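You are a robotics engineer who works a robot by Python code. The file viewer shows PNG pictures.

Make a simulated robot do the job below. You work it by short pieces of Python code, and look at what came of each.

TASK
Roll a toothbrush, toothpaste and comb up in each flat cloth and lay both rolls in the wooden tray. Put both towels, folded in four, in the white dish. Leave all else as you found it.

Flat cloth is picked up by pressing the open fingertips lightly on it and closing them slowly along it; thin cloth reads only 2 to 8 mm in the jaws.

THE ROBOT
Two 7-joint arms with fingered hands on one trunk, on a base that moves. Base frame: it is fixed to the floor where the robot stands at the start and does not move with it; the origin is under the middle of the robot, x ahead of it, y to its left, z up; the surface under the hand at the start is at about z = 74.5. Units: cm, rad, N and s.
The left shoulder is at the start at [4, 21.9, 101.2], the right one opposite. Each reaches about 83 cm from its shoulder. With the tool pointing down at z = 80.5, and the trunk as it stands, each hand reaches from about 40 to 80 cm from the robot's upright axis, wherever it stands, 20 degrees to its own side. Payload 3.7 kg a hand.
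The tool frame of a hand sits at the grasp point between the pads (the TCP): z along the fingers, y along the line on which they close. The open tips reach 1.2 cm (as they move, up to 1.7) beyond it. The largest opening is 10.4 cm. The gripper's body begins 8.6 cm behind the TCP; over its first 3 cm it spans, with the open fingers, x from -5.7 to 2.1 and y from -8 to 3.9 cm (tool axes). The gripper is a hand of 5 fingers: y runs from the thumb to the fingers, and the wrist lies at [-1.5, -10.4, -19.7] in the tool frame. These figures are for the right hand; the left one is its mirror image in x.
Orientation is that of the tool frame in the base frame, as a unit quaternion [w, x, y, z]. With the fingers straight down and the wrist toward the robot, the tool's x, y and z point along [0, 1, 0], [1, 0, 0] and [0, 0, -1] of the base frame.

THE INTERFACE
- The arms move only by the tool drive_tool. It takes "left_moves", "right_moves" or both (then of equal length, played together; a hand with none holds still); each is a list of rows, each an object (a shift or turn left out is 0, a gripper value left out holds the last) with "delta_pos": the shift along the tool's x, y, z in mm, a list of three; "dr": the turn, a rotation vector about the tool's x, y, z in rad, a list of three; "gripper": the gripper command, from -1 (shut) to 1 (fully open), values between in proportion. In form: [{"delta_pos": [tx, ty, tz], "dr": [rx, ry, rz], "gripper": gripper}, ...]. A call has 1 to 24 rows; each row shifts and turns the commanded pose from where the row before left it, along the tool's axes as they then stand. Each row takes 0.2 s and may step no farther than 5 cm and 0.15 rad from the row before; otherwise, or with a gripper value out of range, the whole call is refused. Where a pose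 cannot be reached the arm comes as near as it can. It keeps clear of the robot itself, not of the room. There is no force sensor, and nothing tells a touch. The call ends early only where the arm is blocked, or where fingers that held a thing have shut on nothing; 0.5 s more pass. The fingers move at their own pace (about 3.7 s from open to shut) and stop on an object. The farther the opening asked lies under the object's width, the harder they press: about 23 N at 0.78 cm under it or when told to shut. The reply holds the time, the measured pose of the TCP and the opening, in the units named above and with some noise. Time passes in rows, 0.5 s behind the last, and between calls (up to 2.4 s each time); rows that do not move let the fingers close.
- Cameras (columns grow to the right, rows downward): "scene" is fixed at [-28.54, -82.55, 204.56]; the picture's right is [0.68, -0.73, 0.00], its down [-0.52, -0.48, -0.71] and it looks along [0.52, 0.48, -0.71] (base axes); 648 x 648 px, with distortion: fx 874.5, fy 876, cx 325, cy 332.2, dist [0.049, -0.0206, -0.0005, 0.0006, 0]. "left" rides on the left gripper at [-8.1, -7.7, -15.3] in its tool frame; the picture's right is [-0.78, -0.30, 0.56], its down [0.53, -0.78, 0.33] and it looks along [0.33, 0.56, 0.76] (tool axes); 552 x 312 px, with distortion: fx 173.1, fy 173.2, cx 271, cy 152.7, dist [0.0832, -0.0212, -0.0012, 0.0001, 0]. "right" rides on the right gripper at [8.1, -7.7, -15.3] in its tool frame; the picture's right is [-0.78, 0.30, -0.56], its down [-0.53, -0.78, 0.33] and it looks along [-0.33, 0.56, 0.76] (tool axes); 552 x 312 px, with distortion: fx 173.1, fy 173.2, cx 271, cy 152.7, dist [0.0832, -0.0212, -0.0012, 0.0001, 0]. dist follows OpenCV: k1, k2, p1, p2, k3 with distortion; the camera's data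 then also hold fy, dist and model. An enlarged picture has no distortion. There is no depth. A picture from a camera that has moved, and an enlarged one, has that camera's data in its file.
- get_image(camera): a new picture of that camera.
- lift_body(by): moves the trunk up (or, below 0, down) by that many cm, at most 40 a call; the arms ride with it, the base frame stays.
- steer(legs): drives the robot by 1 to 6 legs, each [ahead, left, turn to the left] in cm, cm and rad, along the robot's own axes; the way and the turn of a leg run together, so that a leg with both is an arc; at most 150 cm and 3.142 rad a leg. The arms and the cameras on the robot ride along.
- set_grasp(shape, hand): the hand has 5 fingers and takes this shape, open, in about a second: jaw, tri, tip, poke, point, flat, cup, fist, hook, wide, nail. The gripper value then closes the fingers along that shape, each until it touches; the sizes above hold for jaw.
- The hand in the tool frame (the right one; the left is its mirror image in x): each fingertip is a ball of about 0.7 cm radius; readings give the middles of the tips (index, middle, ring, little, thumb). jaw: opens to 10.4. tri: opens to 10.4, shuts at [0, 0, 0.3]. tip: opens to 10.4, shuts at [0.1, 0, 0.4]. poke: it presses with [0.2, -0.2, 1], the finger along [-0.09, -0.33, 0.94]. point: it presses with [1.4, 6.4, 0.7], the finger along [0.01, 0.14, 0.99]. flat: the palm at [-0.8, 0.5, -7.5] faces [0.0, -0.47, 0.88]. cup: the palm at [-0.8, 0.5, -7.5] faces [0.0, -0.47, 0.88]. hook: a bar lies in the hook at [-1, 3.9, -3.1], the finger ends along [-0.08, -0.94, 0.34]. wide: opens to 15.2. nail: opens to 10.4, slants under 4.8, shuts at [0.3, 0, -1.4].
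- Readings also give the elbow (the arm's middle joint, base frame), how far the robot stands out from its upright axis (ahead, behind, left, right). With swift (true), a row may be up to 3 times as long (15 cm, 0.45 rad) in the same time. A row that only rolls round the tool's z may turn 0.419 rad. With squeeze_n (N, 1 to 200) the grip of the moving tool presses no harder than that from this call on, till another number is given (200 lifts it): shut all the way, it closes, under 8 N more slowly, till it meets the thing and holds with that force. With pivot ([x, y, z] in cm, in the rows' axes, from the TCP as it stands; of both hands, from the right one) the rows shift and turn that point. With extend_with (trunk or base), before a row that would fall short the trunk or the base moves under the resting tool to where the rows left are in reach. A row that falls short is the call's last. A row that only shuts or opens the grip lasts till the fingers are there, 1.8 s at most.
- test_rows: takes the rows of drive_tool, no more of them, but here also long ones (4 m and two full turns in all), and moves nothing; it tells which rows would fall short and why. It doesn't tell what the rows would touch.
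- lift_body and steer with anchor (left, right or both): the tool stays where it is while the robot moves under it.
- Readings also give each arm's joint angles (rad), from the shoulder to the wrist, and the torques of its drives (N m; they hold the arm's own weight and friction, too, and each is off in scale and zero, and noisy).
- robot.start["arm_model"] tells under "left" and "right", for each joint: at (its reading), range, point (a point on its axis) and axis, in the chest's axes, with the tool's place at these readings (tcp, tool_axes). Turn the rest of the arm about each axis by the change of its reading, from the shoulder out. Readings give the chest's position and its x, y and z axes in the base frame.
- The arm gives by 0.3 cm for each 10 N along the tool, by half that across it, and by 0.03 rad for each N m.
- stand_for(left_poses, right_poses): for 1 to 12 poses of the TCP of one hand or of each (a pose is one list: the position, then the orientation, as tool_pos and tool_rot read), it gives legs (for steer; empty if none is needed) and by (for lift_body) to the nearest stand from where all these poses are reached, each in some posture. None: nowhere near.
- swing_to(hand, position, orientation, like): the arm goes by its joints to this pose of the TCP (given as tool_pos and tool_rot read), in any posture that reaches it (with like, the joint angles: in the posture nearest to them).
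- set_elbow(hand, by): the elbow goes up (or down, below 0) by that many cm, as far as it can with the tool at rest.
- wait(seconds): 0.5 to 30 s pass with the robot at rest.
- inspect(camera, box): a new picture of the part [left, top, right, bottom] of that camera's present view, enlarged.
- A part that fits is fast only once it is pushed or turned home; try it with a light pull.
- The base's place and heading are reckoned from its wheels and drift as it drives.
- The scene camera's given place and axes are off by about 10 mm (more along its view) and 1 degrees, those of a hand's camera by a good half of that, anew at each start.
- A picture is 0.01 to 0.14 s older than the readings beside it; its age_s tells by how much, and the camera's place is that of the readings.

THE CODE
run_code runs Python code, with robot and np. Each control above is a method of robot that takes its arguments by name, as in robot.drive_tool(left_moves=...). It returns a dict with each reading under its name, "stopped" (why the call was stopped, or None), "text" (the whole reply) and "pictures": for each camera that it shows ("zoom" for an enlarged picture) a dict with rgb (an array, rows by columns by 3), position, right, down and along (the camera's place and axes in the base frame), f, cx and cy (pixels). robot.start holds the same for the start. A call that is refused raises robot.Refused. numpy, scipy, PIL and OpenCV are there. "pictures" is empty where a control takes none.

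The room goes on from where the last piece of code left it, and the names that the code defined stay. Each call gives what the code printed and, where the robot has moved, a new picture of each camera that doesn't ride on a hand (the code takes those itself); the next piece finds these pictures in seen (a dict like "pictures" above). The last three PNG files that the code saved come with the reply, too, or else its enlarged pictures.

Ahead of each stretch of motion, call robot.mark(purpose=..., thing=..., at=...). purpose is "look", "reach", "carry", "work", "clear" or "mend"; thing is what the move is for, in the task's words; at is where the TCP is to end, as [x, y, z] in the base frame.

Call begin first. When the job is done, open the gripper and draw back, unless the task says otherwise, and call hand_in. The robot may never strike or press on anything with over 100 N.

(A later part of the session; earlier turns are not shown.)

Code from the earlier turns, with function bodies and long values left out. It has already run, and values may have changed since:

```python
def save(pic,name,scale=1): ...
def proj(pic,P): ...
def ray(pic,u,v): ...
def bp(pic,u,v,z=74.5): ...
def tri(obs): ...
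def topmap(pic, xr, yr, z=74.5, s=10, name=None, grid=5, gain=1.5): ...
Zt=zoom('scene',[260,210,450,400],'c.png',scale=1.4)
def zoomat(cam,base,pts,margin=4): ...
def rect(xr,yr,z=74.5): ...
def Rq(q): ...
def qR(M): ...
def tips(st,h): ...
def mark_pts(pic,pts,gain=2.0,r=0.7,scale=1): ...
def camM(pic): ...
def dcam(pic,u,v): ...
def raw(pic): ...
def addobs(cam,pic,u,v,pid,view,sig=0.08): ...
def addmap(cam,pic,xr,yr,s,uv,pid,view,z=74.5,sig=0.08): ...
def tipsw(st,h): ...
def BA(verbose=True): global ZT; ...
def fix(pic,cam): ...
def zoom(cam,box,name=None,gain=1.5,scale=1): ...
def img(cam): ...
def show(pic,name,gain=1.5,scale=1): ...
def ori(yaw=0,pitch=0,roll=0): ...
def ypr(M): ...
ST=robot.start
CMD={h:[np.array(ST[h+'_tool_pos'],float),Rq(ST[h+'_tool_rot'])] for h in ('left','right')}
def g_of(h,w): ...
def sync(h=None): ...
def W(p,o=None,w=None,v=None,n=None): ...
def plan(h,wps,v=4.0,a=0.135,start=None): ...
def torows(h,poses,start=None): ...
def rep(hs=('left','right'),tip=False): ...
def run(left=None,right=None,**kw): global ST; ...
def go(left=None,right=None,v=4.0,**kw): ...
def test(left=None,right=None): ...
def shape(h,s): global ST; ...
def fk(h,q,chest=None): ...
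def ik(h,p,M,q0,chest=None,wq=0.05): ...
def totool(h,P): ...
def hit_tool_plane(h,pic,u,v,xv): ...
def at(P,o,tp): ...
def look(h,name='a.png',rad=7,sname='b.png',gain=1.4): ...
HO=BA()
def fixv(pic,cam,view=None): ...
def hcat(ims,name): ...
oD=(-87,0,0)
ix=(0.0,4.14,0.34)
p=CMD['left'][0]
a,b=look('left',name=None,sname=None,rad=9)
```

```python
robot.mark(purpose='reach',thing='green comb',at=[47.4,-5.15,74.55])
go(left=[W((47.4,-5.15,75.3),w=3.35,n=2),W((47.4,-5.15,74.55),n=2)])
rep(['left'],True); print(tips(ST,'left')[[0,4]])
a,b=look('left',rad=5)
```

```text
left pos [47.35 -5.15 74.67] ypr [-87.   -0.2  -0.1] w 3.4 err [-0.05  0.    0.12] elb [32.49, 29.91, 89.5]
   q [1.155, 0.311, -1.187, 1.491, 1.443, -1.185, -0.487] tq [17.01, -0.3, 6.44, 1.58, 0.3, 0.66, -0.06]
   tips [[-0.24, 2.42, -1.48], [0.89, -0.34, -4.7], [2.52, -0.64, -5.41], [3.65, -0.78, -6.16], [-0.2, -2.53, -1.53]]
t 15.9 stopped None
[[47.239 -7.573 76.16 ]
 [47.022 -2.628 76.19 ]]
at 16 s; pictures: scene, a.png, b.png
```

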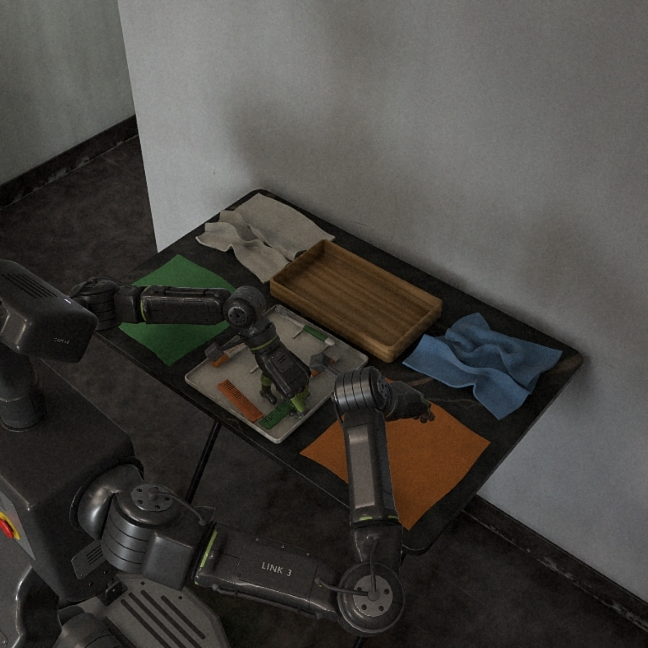

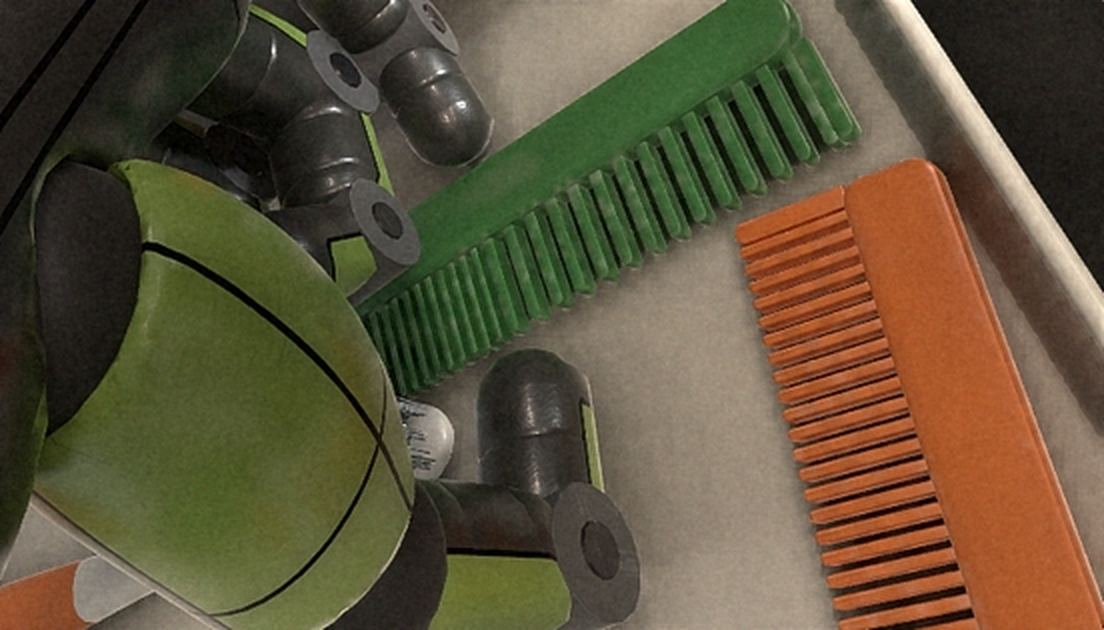

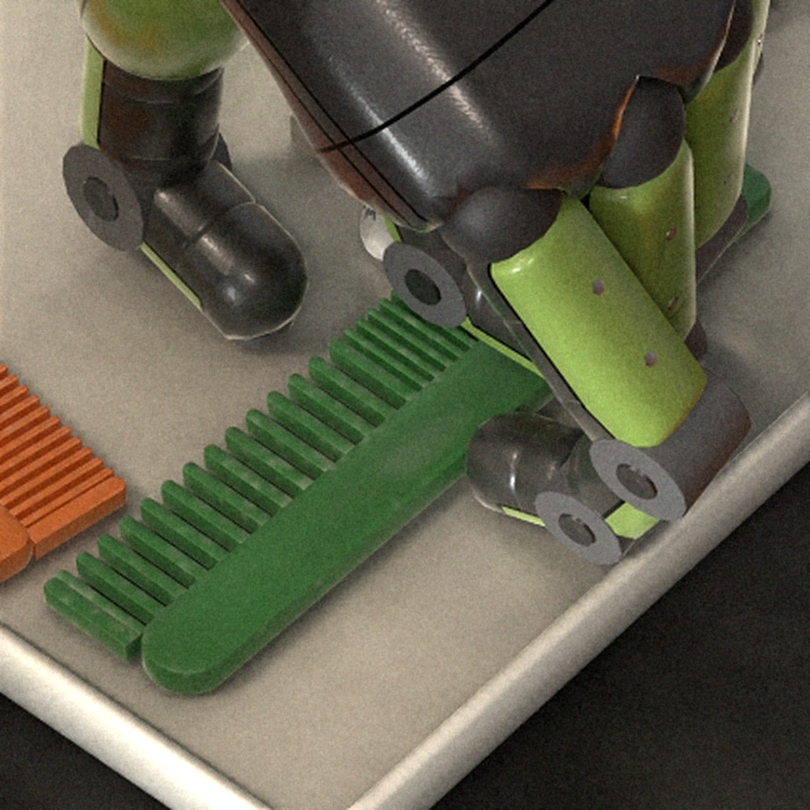

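```python
go(left=[W((47.4,-5.15,74.33),n=1)]); rep(['left'],True)
def grip(h,w,n=1,**kw): return go(**{h:[W(None,w=w,n=n)]},**kw)
grip('left',0,n=2,squeeze_n=5); rep(['left'],True)
robot.mark(purpose='carry',thing='green comb',at=[47.4,-5.15,78])
go(left=[W((47.4,-5.3,77.5),v=0.8)]); rep(['left'],True)
a,b=look('left',rad=7)
```

```text
left pos [47.35 -5.17 74.58] ypr [-87.   -0.3  -0. ] w 3.39 err [-0.05 -0.02  0.25] elb [32.51, 30.02, 89.8]
   q [1.166, 0.316, -1.206, 1.489, 1.454, -1.168, -0.489] tq [15.82, -0.01, 5.36, 0.68, 0.08, 0.42, -0.11]
   tips [[-0.2, 2.33, -1.44], [0.89, -0.34, -4.7], [2.52, -0.64, -5.41], [3.65, -0.78, -6.16], [-0.2, -2.53, -1.53]]
t 16.5 stopped None
left pos [47.39 -5.14 74.58] ypr [-87.   -0.2  -0. ] w 2.42 err [-0.01  0.01  0.25] elb [32.51, 30.02, 89.8]
   q [1.166, 0.316, -1.206, 1.487, 1.454, -1.169, -0.489] tq [15.79, -0.08, 5.13, 0.97, 0.18, 0.31, -0.08]
   tips [[-0.34, 1.87, -1.38], [0.91, -0.4, -5.39], [2.52, -0.67, -6.11], [3.59, -0.72, -6.72], [-0.15, -1.98, -1.53]]
t 18.0 stopped None
left pos [47.33 -5.26 77.59] ypr [-87.1  -0.2  -0. ] w 2.34 err [-0.07  0.04  0.09] elb [33.1, 29.9, 91.21]
   q [1.213, 0.311, -1.18, 1.506, 1.478, -1.216, -0.454] tq [17.45, -0.1, 6.77, 1.11, 0.33, 0.59, -0.07]
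   tips [[-0.34, 1.87, -1.38], [0.89, -0.31, -5.72], [2.46, -0.56, -6.34], [3.66, -0.64, -6.88], [-0.15, -1.98, -1.53]]
t 19.2 stopped None
at 19 s; pictures: scene, a.png, b.png
```

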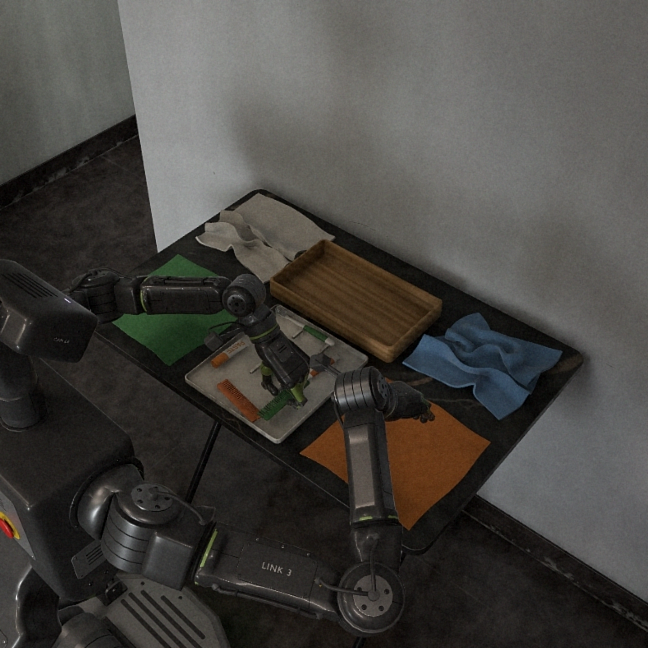

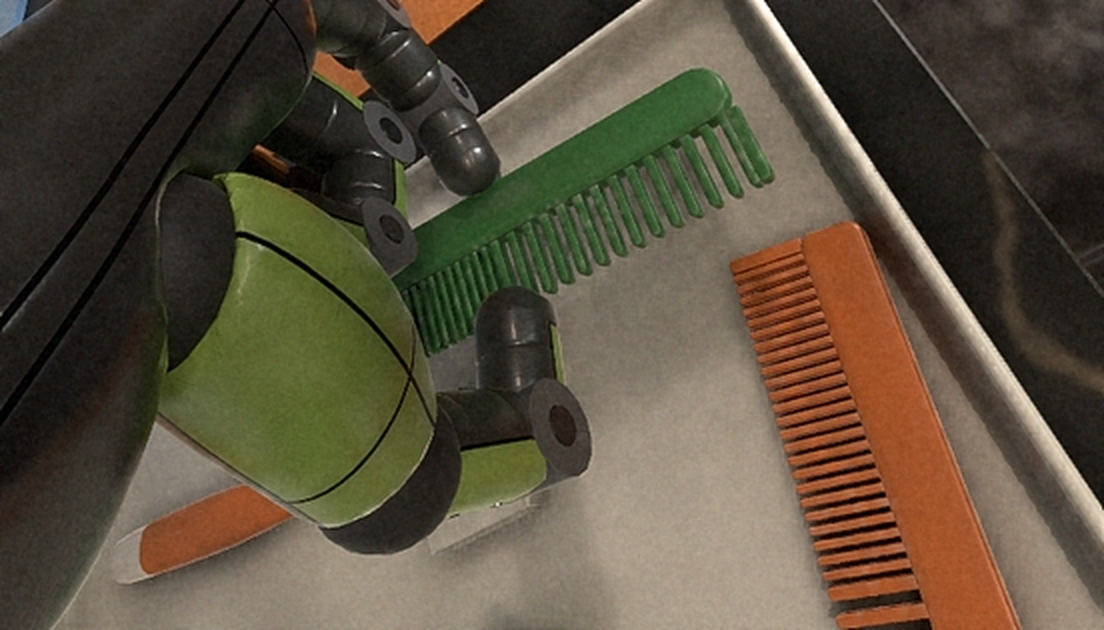

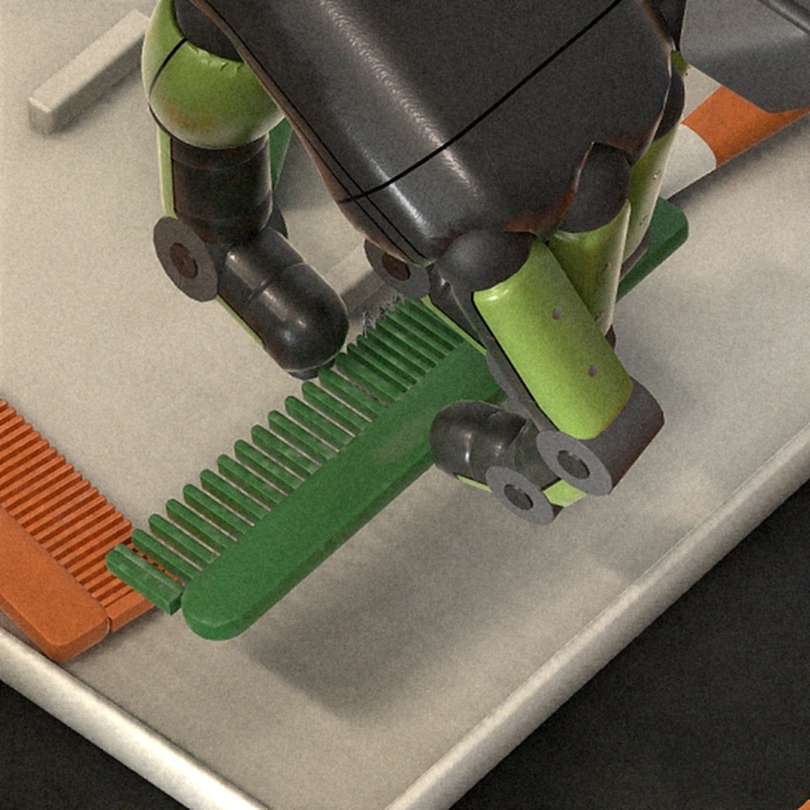

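```python
robot.mark(purpose='carry',thing='green comb',at=[50,31.6,74.7])
go(left=[W((47.8,-2,81),(-80,0,0),v=3),W((49.5,22,82),(-20,0,0)),W((50,31.6,78),(1.5,0,0),v=3)])
rep(['left'],True)
Lh=img('left'); Sc=img('scene')
a=zoomat('left',Lh,rect((38,60),(18,44),75)); b=zoomat('scene',Sc,rect((36,68),(16,48),75))
hcat([topmap(fixv(a,'left'),(35,68),(16,48),z=74.9,s=18,grid=2,gain=1.2),topmap(b,(35,68),(16,48),z=74.9,s=18,grid=2,gain=1.4)],'m1.png')
```

```text
left pos [49.95 31.79 78.  ] ypr [ 1.3  0.2 -0.3] w 2.33 err [-0.05  0.19  0.  ] elb [16.1, 50.69, 95.4]
   q [1.051, 1.192, -1.054, 1.963, 0.962, -1.192, 0.805] tq [12.41, 4.24, 7.0, 0.4, -0.63, 0.39, -0.08]
   tips [[-0.34, 1.87, -1.38], [0.89, -0.31, -5.72], [2.46, -0.56, -6.34], [3.66, -0.64, -6.88], [-0.15, -1.98, -1.53]]
t 22.5 stopped None
at 22 s; pictures: scene, m1.png
```

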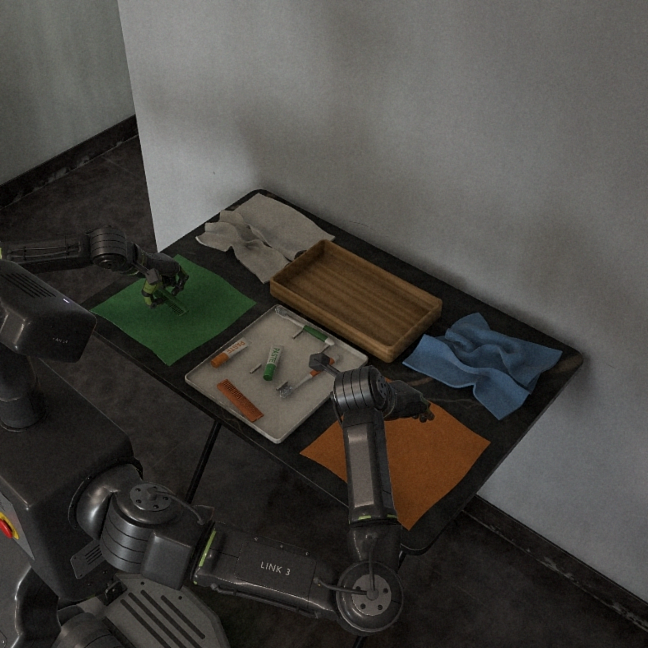

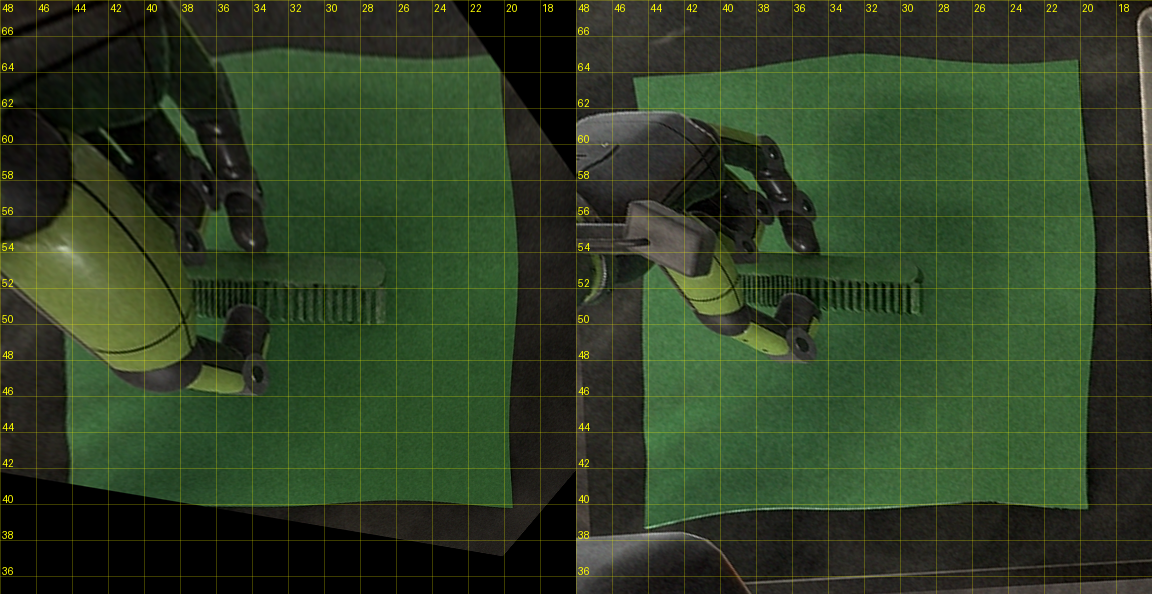

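```python
robot.mark(purpose='carry',thing='green comb',at=[49.6,31.5,74.7])
go(left=[W((49.6,31.5,75.6),(2,0,0),v=1.2),W((49.6,31.5,74.7),v=0.5)]); rep(['left'])
robot.mark(purpose='clear',thing='green comb',at=[50,31,81])
grip('left',3.8,n=2)
go(left=[W((49.6,31.5,76.5),v=1),W((51,29,82),v=3)]); rep(['left'],True)
Lh=img('left'); Sc=img('scene')
a=zoomat('left',Lh,rect((40,58),(22,42),75)); b=zoomat('scene',Sc,rect((36,68),(16,48),75))
hcat([topmap(fixv(a,'left'),(35,68),(16,48),z=75.4,s=18,grid=2,gain=1.2),topmap(b,(35,68),(16,48),z=75.4,s=18,grid=2,gain=1.4)],'m1.png')
c=zoomat('scene',Sc,rect((38,70),(-11,18),75.5)); topmap(c,(38,71),(-12,18),z=75.6,s=30,grid=2,gain=1.4,name='m2.png')
```

```text
left pos [49.59 31.6  74.67] ypr [ 1.6  0.1 -0.2] w 2.33 err [-0.01  0.1  -0.03] elb [15.69, 50.7, 94.38]
   q [0.977, 1.187, -1.08, 1.962, 0.883, -1.129, 0.853] tq [11.25, 5.78, 6.91, 0.59, -0.66, 0.52, 0.01]
t 24.0 stopped None
left pos [50.94 29.1  82.03] ypr [ 1.6  0.2 -0.2] w 3.8 err [-0.06  0.1   0.03] elb [19.0, 49.39, 95.4]
   q [1.138, 1.096, -1.007, 1.96, 0.988, -1.354, 0.822] tq [13.04, 3.71, 6.91, 0.15, -0.48, 0.56, -0.07]
   tips [[-0.17, 2.61, -1.39], [0.8, -0.39, -4.7], [2.59, -0.75, -5.5], [3.68, -0.84, -6.23], [-0.03, -2.68, -1.5]]
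t 27.7 stopped None
at 28 s; pictures: scene, m1.png, m2.png
```

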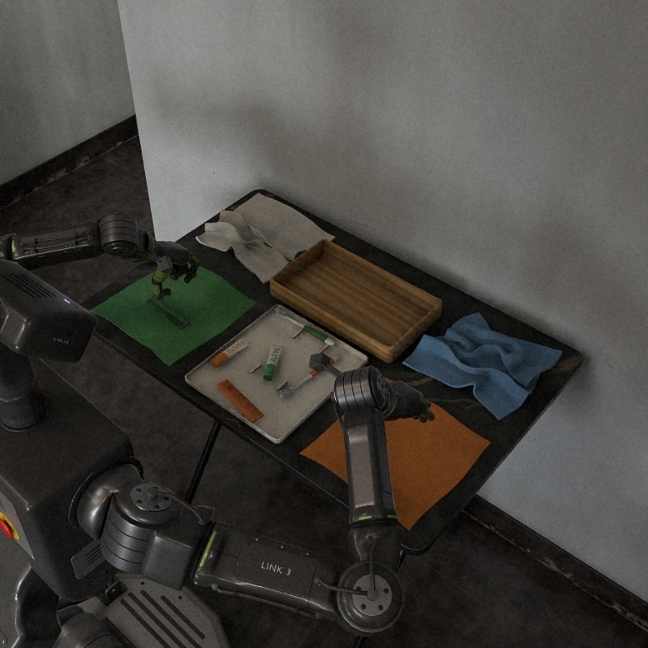

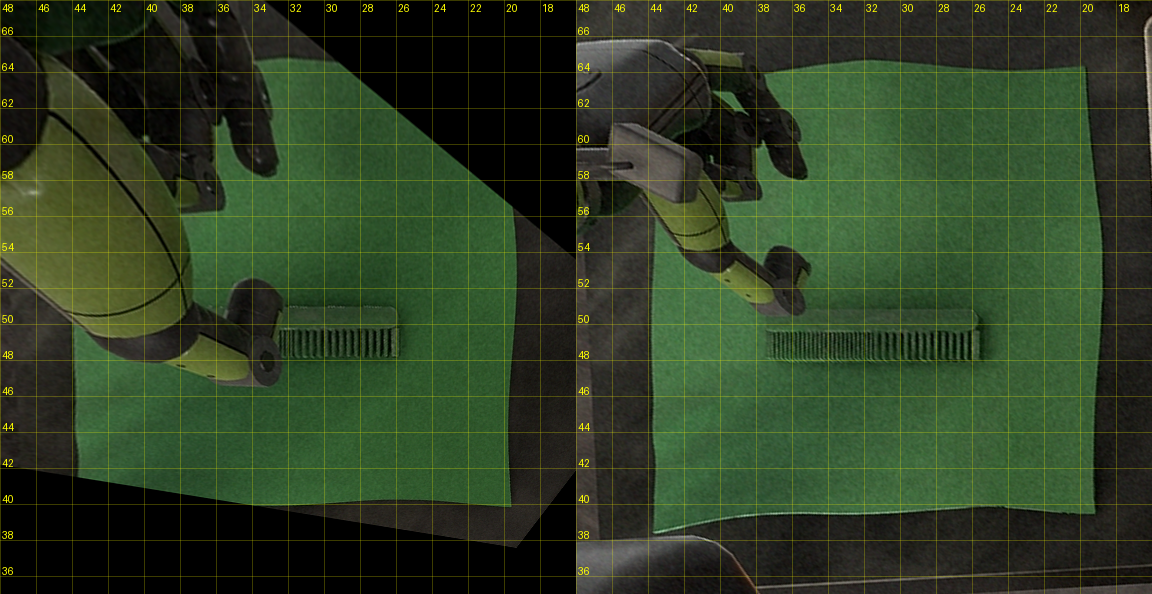

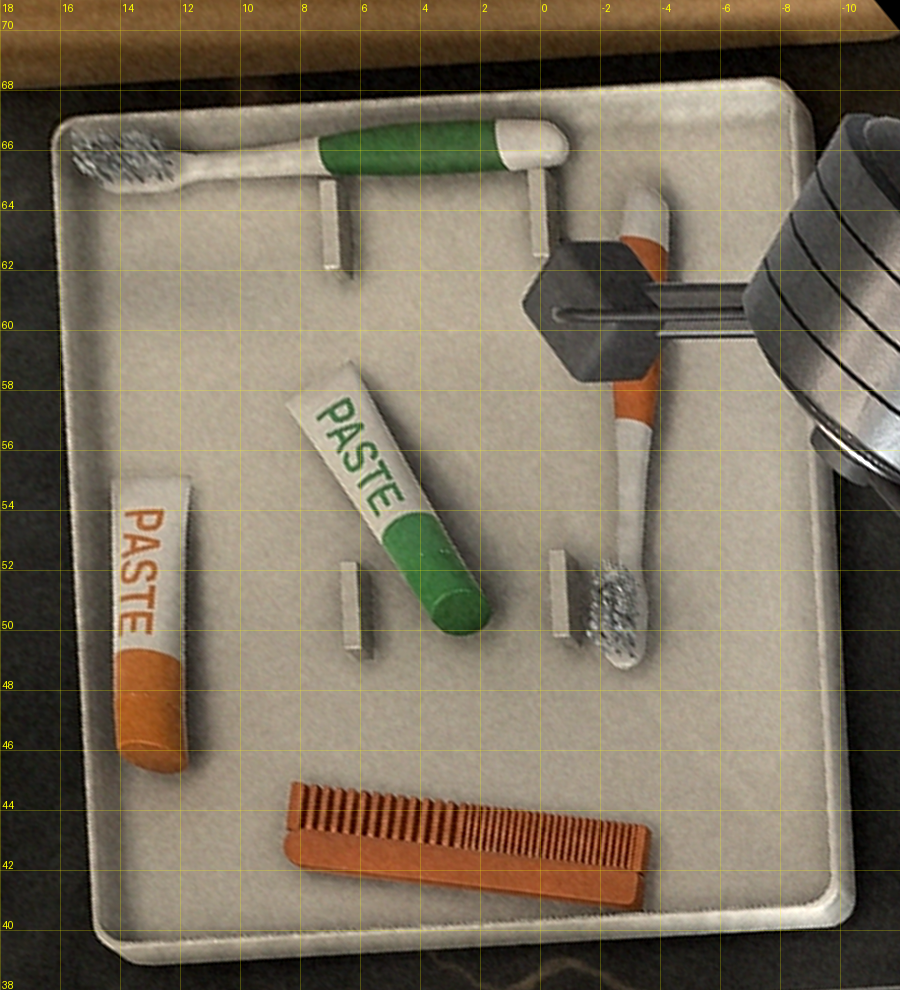

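```python
robot.mark(purpose='reach',thing='green toothbrush',at=[65.3,10,81])
shape('left','tri')
go(left=[W((58,17,85),(3,-8,0),w=2.0,v=2.2),W((65.0,10,81.5),(3,-14,0),v=1.6)],squeeze_n=200)
rep(['left'],True)
Lh=img('left'); Sc=img('scene')
a=zoomat('left',Lh,rect((61,70),(-2,17),76)+list(tips(ST,'left')[[0,4]])); b=zoomat('scene',Sc,rect((60,72),(-2,17),76)+[[65,10,90]])
mark_pts(a,tips(ST,'left'),gain=1.4,scale=2).save('a.png'); mark_pts(b,tips(ST,'left'),gain=1.7,scale=1.5).save('b.png')
topmap(fixv(a,'left'),(60,72),(-3,18),z=75.6,s=50,grid=1,gain=1.2,name='m1.png')
```

```text
left pos [64.9   9.98 81.57] ypr [  3.1 -14.   -0.1] w 1.87 err [-0.1  -0.02  0.07] elb [32.3, 33.7, 92.81]
   q [1.258, 0.44, -1.197, 1.511, 0.501, -1.312, 1.061] tq [18.14, 0.79, 6.52, 1.21, -0.95, 0.48, -0.02]
   tips [[-0.84, 1.66, 0.43], [0.94, 1.78, 0.39], [2.59, -0.75, -5.5], [3.57, -0.8, -6.2], [0.03, -1.67, 0.32]]
t 32.3 stopped None
at 32 s; pictures: scene, a.png, b.png, m1.png
```

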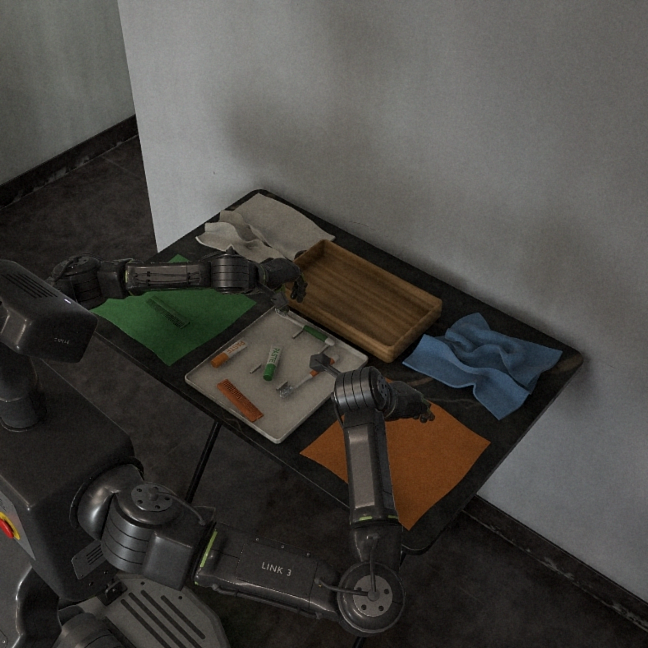

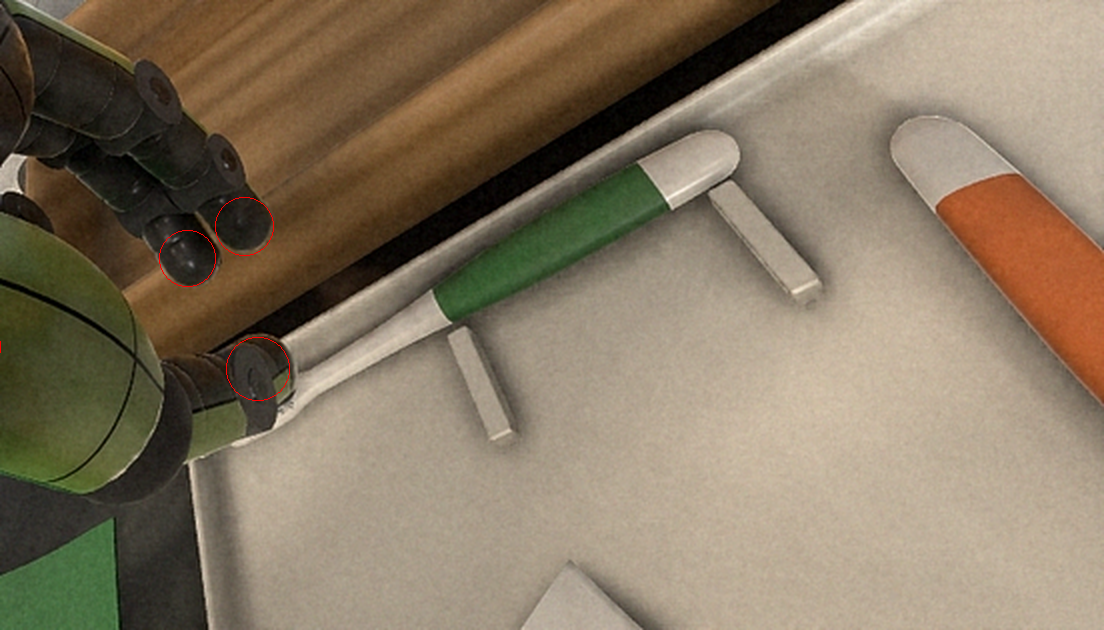

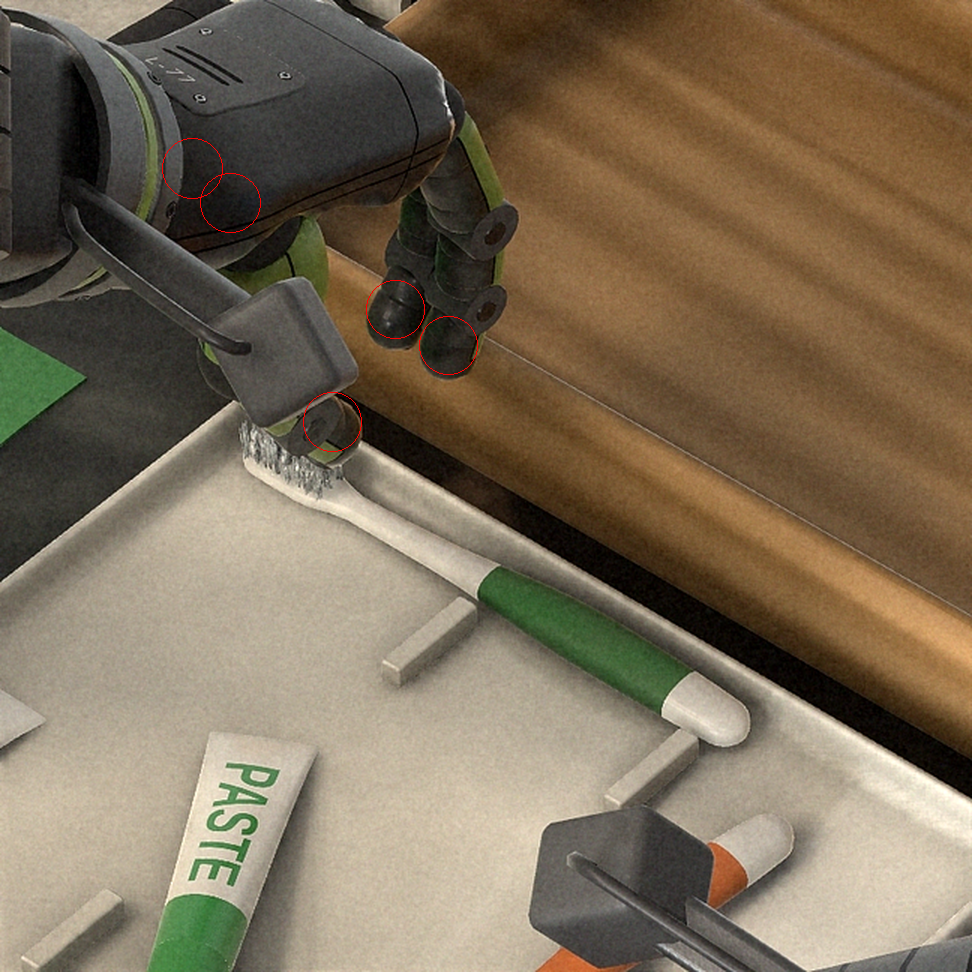

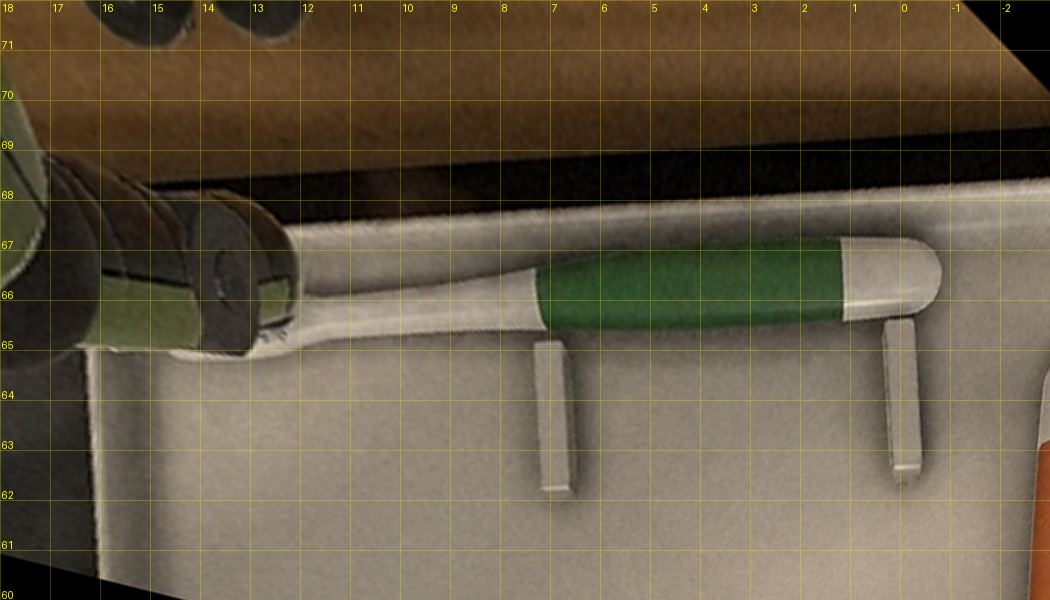

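```python
av=fixv(a,'left')
for n,(ua,ub) in dict(pip=((157,90),(495,234)),dip=((227,160),(487,312)),ib=((244,223),(447,349)),mb=((188,259),(396,318))).items():
    P,er=tri([(av,ua[0]/2-.25,ua[1]/2-.25),(b,ub[0]/1.5-.17,ub[1]/1.5-.17)]); print(n,P,np.round(er,2),totool('left',P-HO['left']))
hcat([topmap(av,(63,71),(5,15),z=z_,s=50,grid=1,gain=1.2) for z_ in (75.4,76.15)],'m1.png')
hcat([topmap(b,(63,71),(5,15),z=z_,s=50,grid=1,gain=1.4) for z_ in (75.4,76.15)],'m2.png')
print([bp(Zt,615/1.4,725/1.4,74.8)]); 
Ztf=fix(Zt,'scene')
Pb=bp(Ztf,618/1.4,726/1.4,74.8); print(Pb,[ (z_,(proj(Ztf,[Pb[0],Pb[1],z_])*1.4).round()) for z_ in (78,78.5,79,79.5)])
```

```text
pip [67.002  8.077 85.728] [0.09 0.09] [-2.153  2.911 -3.796]
dip [67.018  8.343 83.086] [0.1 0.1] [-1.882  2.299 -1.226]
ib [66.461  9.107 81.693] [0.03 0.03] [-1.086  1.462 -0.001]
mb [66.481 10.876 81.603] [0.07 0.07] [0.679 1.552 0.11 ]
[array([69.079, -9.788, 74.8  ])]
[ 70.816 -11.772  74.8  ] [(78, array([[623., 674.]])), (78.5, array([[624., 665.]])), (79, array([[624., 657.]])), (79.5, array([[625., 649.]]))]
at 32 s; pictures: m1.png, m2.png
```

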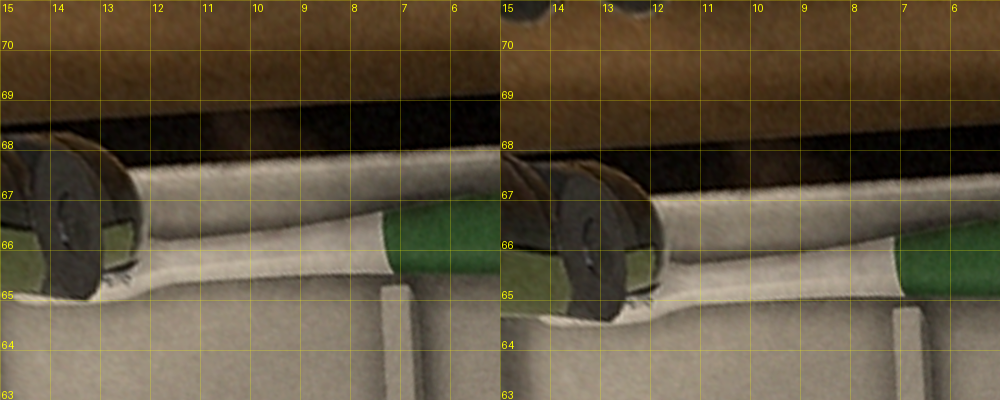

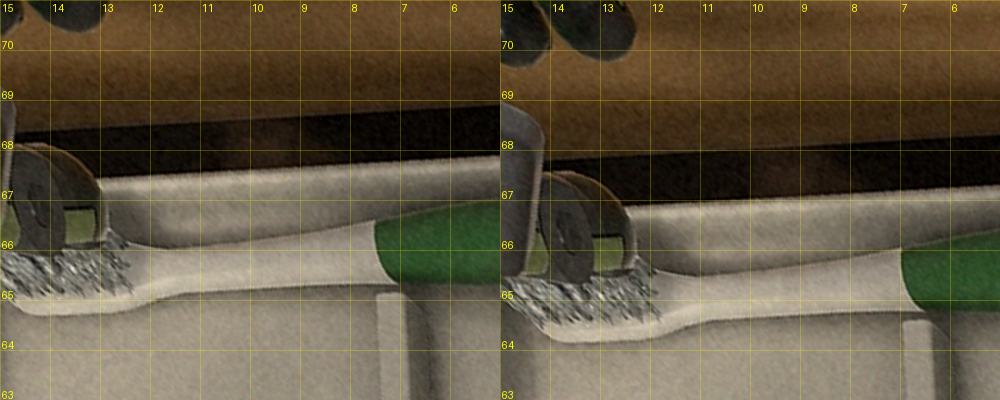

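```python
oB=(3,-12,0); fm=(0.05,1.72,0.41)
tg=at((66.75,13.45,77.0),oB,fm)
robot.mark(purpose='reach',thing='green toothbrush',at=list(tg))
go(left=[W(tg+[0,-0.3,1.8],oB,v=1.5),W(tg,oB,v=0.6)])
rep(['left'],True); print(tips(ST,'left')[[0,1,4]])
a,b=look('left',rad=4)
```

```text
left pos [64.93 13.35 77.11] ypr [  3.2 -12.3  -0.2] w 1.93 err [-0.06  0.04  0.07] elb [30.7, 35.69, 90.79]
   q [1.176, 0.51, -1.192, 1.496, 0.496, -1.216, 1.035] tq [17.72, 1.4, 6.7, 1.28, -0.8, 0.53, -0.09]
   tips [[-0.84, 1.66, 0.43], [0.94, 1.78, 0.39], [2.59, -0.75, -5.5], [3.57, -0.8, -6.2], [0.03, -1.67, 0.32]]
t 34.7 stopped None
[[66.687 12.606 77.047]
 [66.698 14.389 77.107]
 [63.368 13.292 76.44 ]]
at 35 s; pictures: scene, a.png, b.png
```

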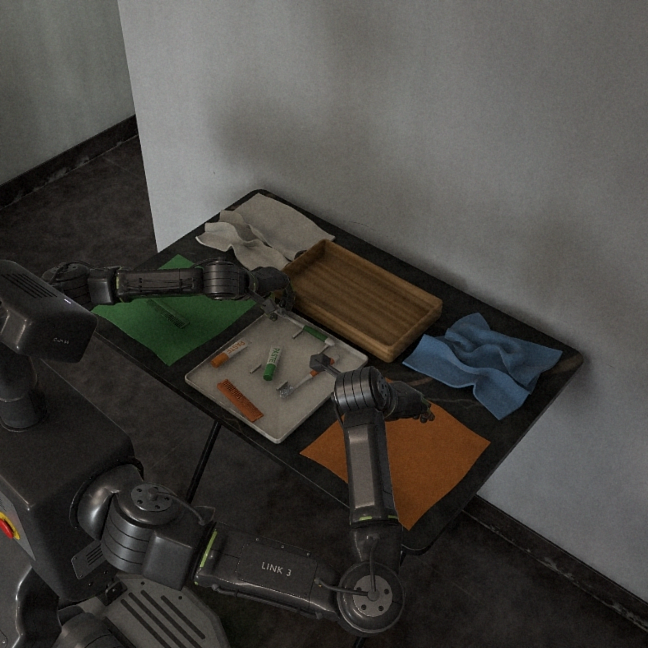

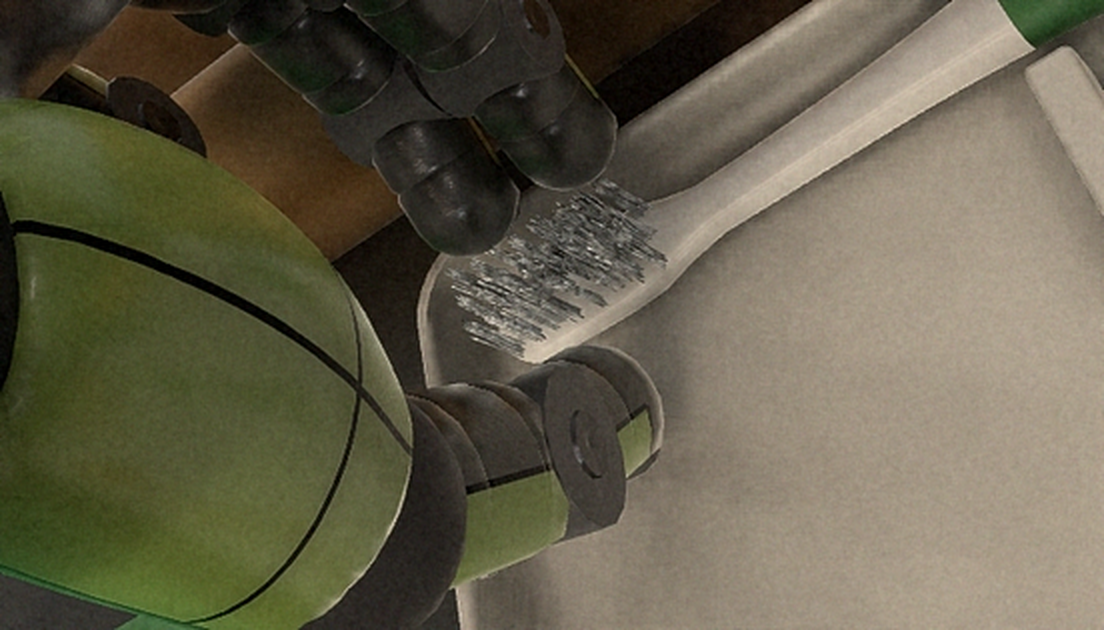

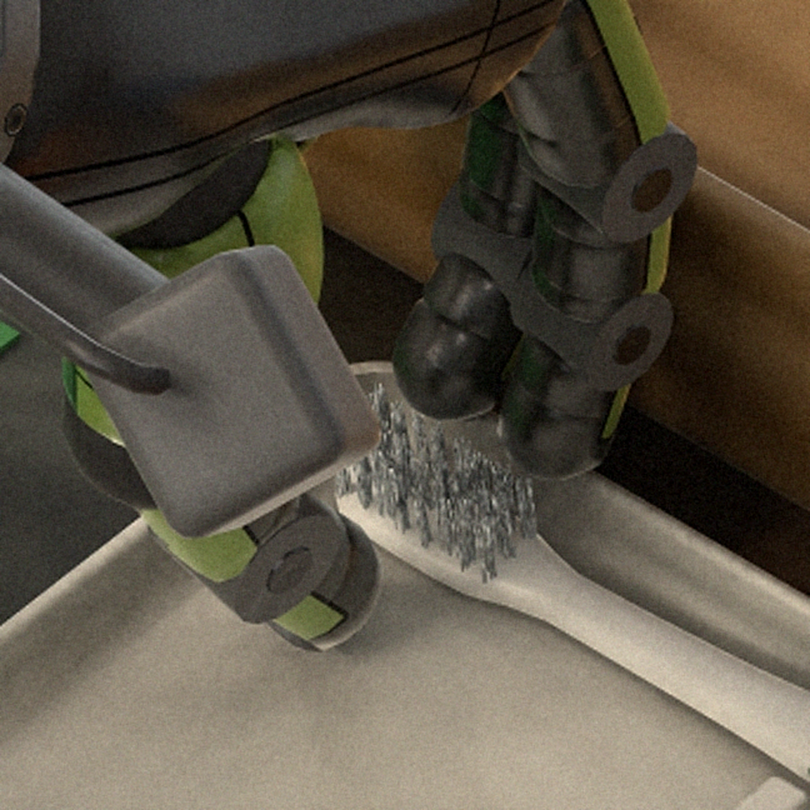

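```python
p=CMD['left'][0]
go(left=[W(p+[-0.03,0.05,-0.3],n=1)]); rep(['left'],True)
grip('left',0,n=2,squeeze_n=8); rep(['left'],True); print(tips(ST,'left')[[0,1,4]])
a,b=look('left',rad=5)
```

```text
left pos [64.94 13.35 77.08] ypr [  3.2 -12.5  -0.4] w 1.96 err [-0.02 -0.01  0.34] elb [30.7, 35.82, 90.8]
   q [1.173, 0.51, -1.192, 1.496, 0.49, -1.213, 1.037] tq [15.54, 1.18, 5.28, 0.49, -0.53, 0.31, -0.07]
   tips [[-0.84, 1.66, 0.43], [0.94, 1.78, 0.39], [2.59, -0.75, -5.5], [3.57, -0.8, -6.2], [0.03, -1.67, 0.32]]
t 35.1 stopped None
left pos [64.91 13.4  76.87] ypr [  3.2 -12.2  -0.2] w 0.58 err [-0.05  0.04  0.13] elb [30.6, 35.82, 90.71]
   q [1.171, 0.51, -1.192, 1.496, 0.492, -1.213, 1.037] tq [17.08, 0.75, 5.61, 1.23, -0.46, 0.2, -0.07]
   tips [[-0.91, 0.97, 0.46], [0.83, 1.01, 0.39], [2.54, -0.73, -6.22], [3.51, -0.68, -6.66], [0.04, -1.04, 0.28]]
t 37.0 stopped None
[[66.004 12.548 76.628]
 [65.932 14.287 76.699]
 [63.952 13.386 76.377]]
at 37 s; pictures: scene, a.png, b.png
```

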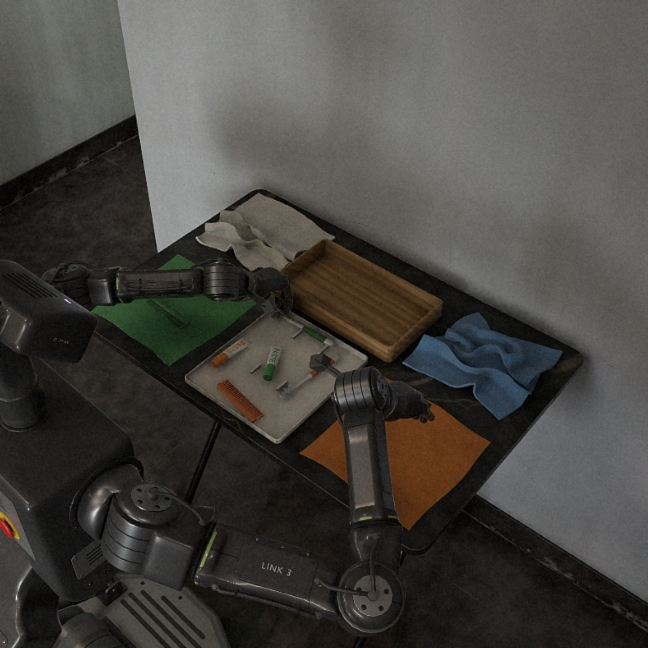

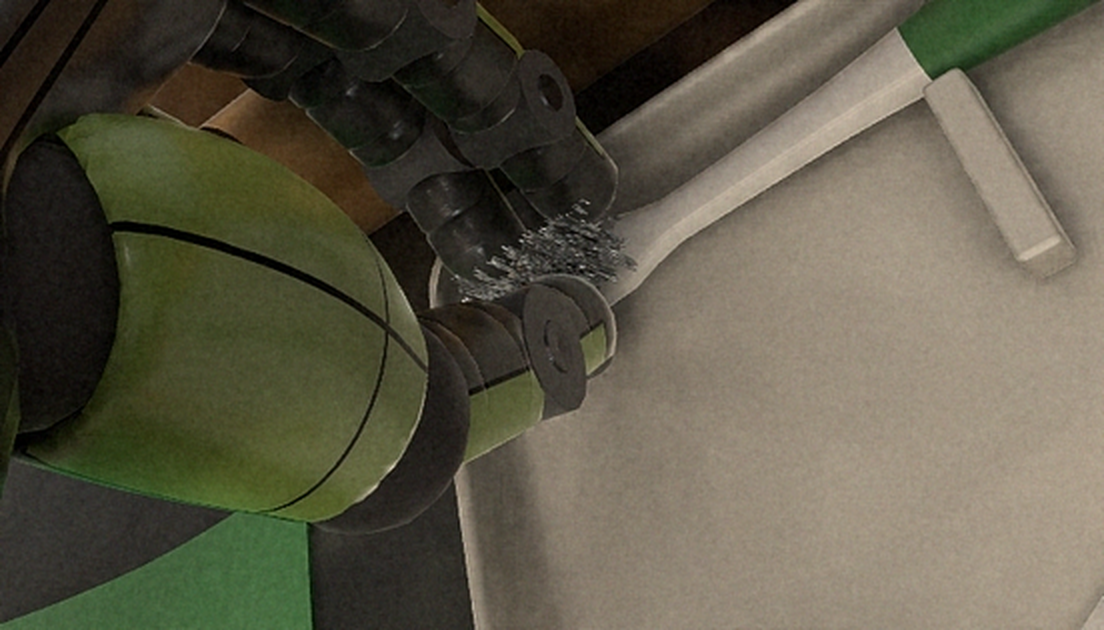

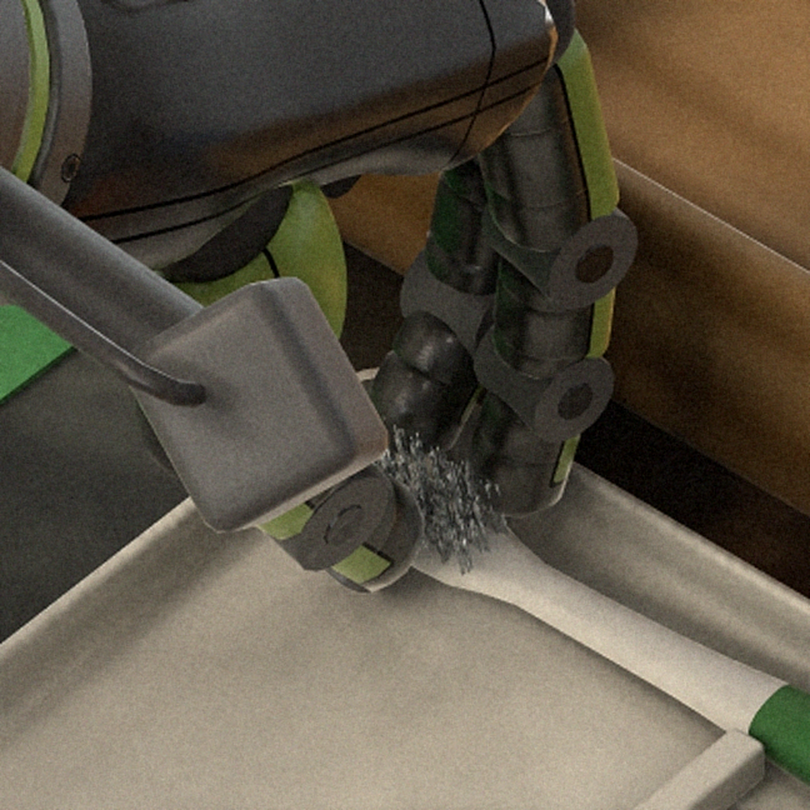

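```python
p=CMD['left'][0]
robot.mark(purpose='carry',thing='green toothbrush',at=list(p+[-0.5,0,3]))
go(left=[W(p+[0.1,0,1.5],v=0.5),W(p+[-0.5,0,3],v=0.8)]); rep(['left'],True)
Lh=img('left'); Sc=img('scene')
a=zoomat('left',Lh,rect((61,69),(-2,17),77)); b=zoomat('scene',Sc,rect((60,70),(-2,17),77))
show(a,'a.png',1.4,2); show(b,'b.png',1.7,1.25)
```

```text
left pos [64.41 13.39 79.76] ypr [  3.2 -12.3  -0.2] w 0.6 err [-0.05  0.03  0.02] elb [30.89, 36.2, 92.22]
   q [1.22, 0.525, -1.189, 1.539, 0.538, -1.267, 1.03] tq [18.52, 0.89, 6.77, 0.67, -0.72, 0.41, -0.08]
   tips [[-0.91, 0.97, 0.46], [0.83, 1.01, 0.39], [2.53, -0.47, -6.56], [3.65, -0.68, -7.09], [0.04, -1.04, 0.28]]
t 38.7 stopped None
at 39 s; pictures: scene, a.png, b.png
```

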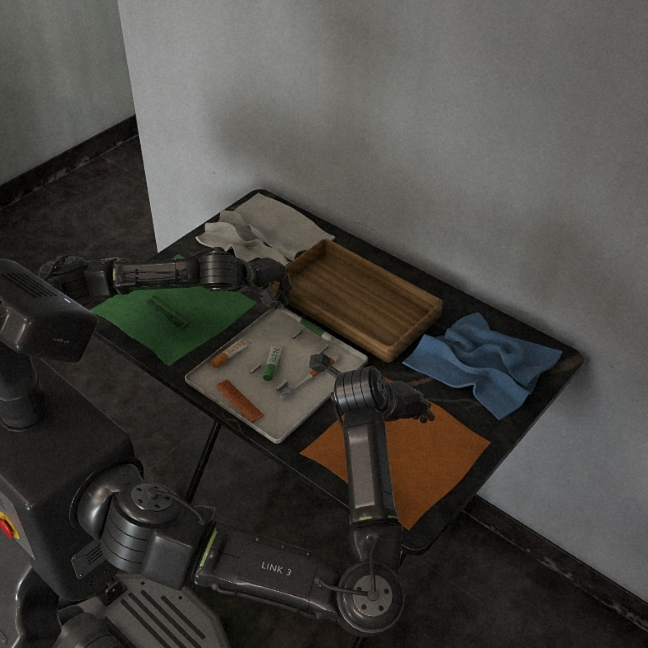

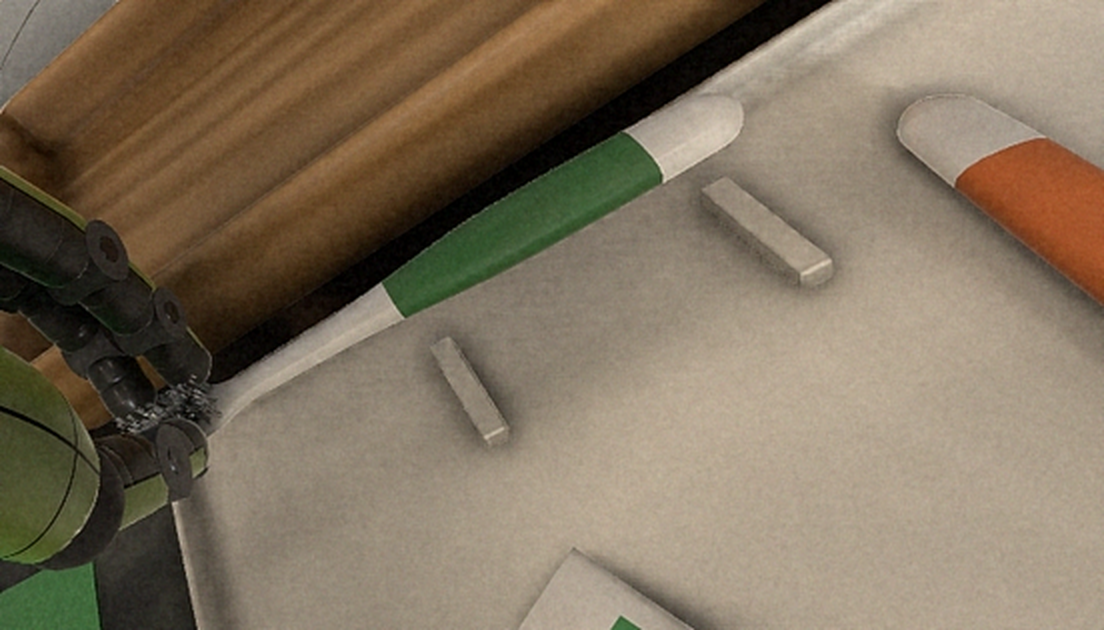

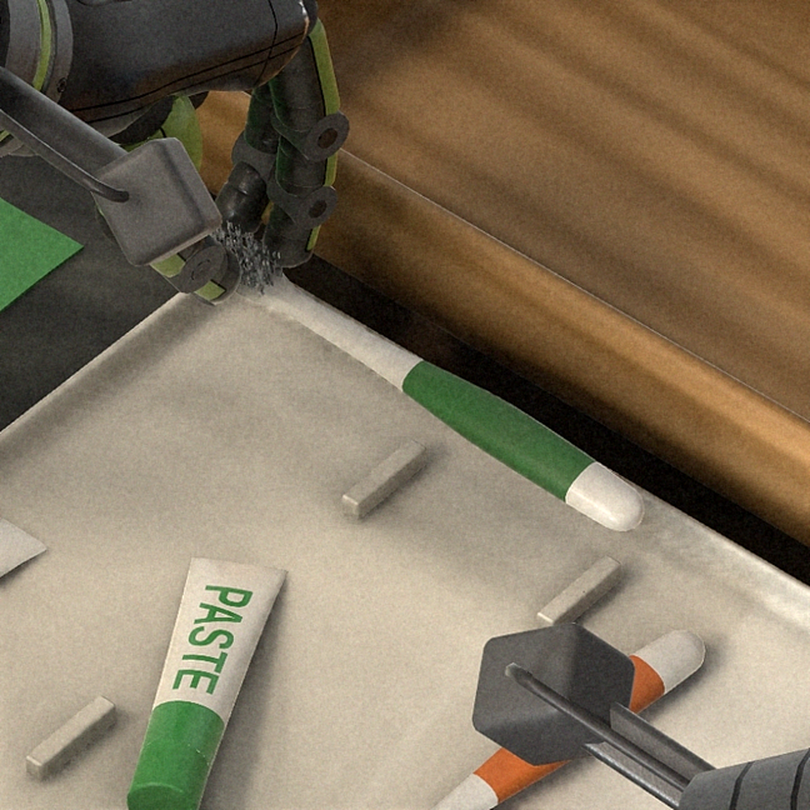

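```python
robot.mark(purpose='carry',thing='green toothbrush',at=[50.4,38.2,77.4])
go(left=[W((61,19,81.5),v=2.2),W((52,35,81),(-2,-12,0),v=3),W((50.4,38.2,78.3),v=1.5)]); rep(['left'],True)
Lh=img('left'); Sc=img('scene')
a=zoomat('left',Lh,rect((46,54),(23,42),76)); b=zoomat('scene',Sc,rect((45,55),(22,42),77))
show(a,'a.png',1.5,2); show(b,'b.png',1.8,1.25)
hcat([topmap(fixv(a,'left'),(45,56),(22,42),z=76.8,s=28,grid=1,gain=1.3),topmap(b,(45,56),(22,42),z=76.8,s=28,grid=1,gain=1.5)],'m1.png')
```

```text
left pos [50.38 38.23 78.3 ] ypr [ -1.9 -11.9  -0.1] w 0.64 err [-0.02  0.03  0.  ] elb [9.8, 53.0, 98.2]
   q [0.962, 1.422, -1.091, 1.962, 0.913, -0.77, 0.737] tq [10.25, 5.88, 7.34, -0.11, -0.46, 0.57, -0.01]
   tips [[-0.91, 0.96, 0.34], [0.83, 1.01, 0.39], [2.53, -0.47, -6.56], [3.65, -0.68, -7.09], [0.07, -1.07, 0.28]]
t 42.5 stopped None
at 43 s; pictures: scene, a.png, b.png, m1.png
```

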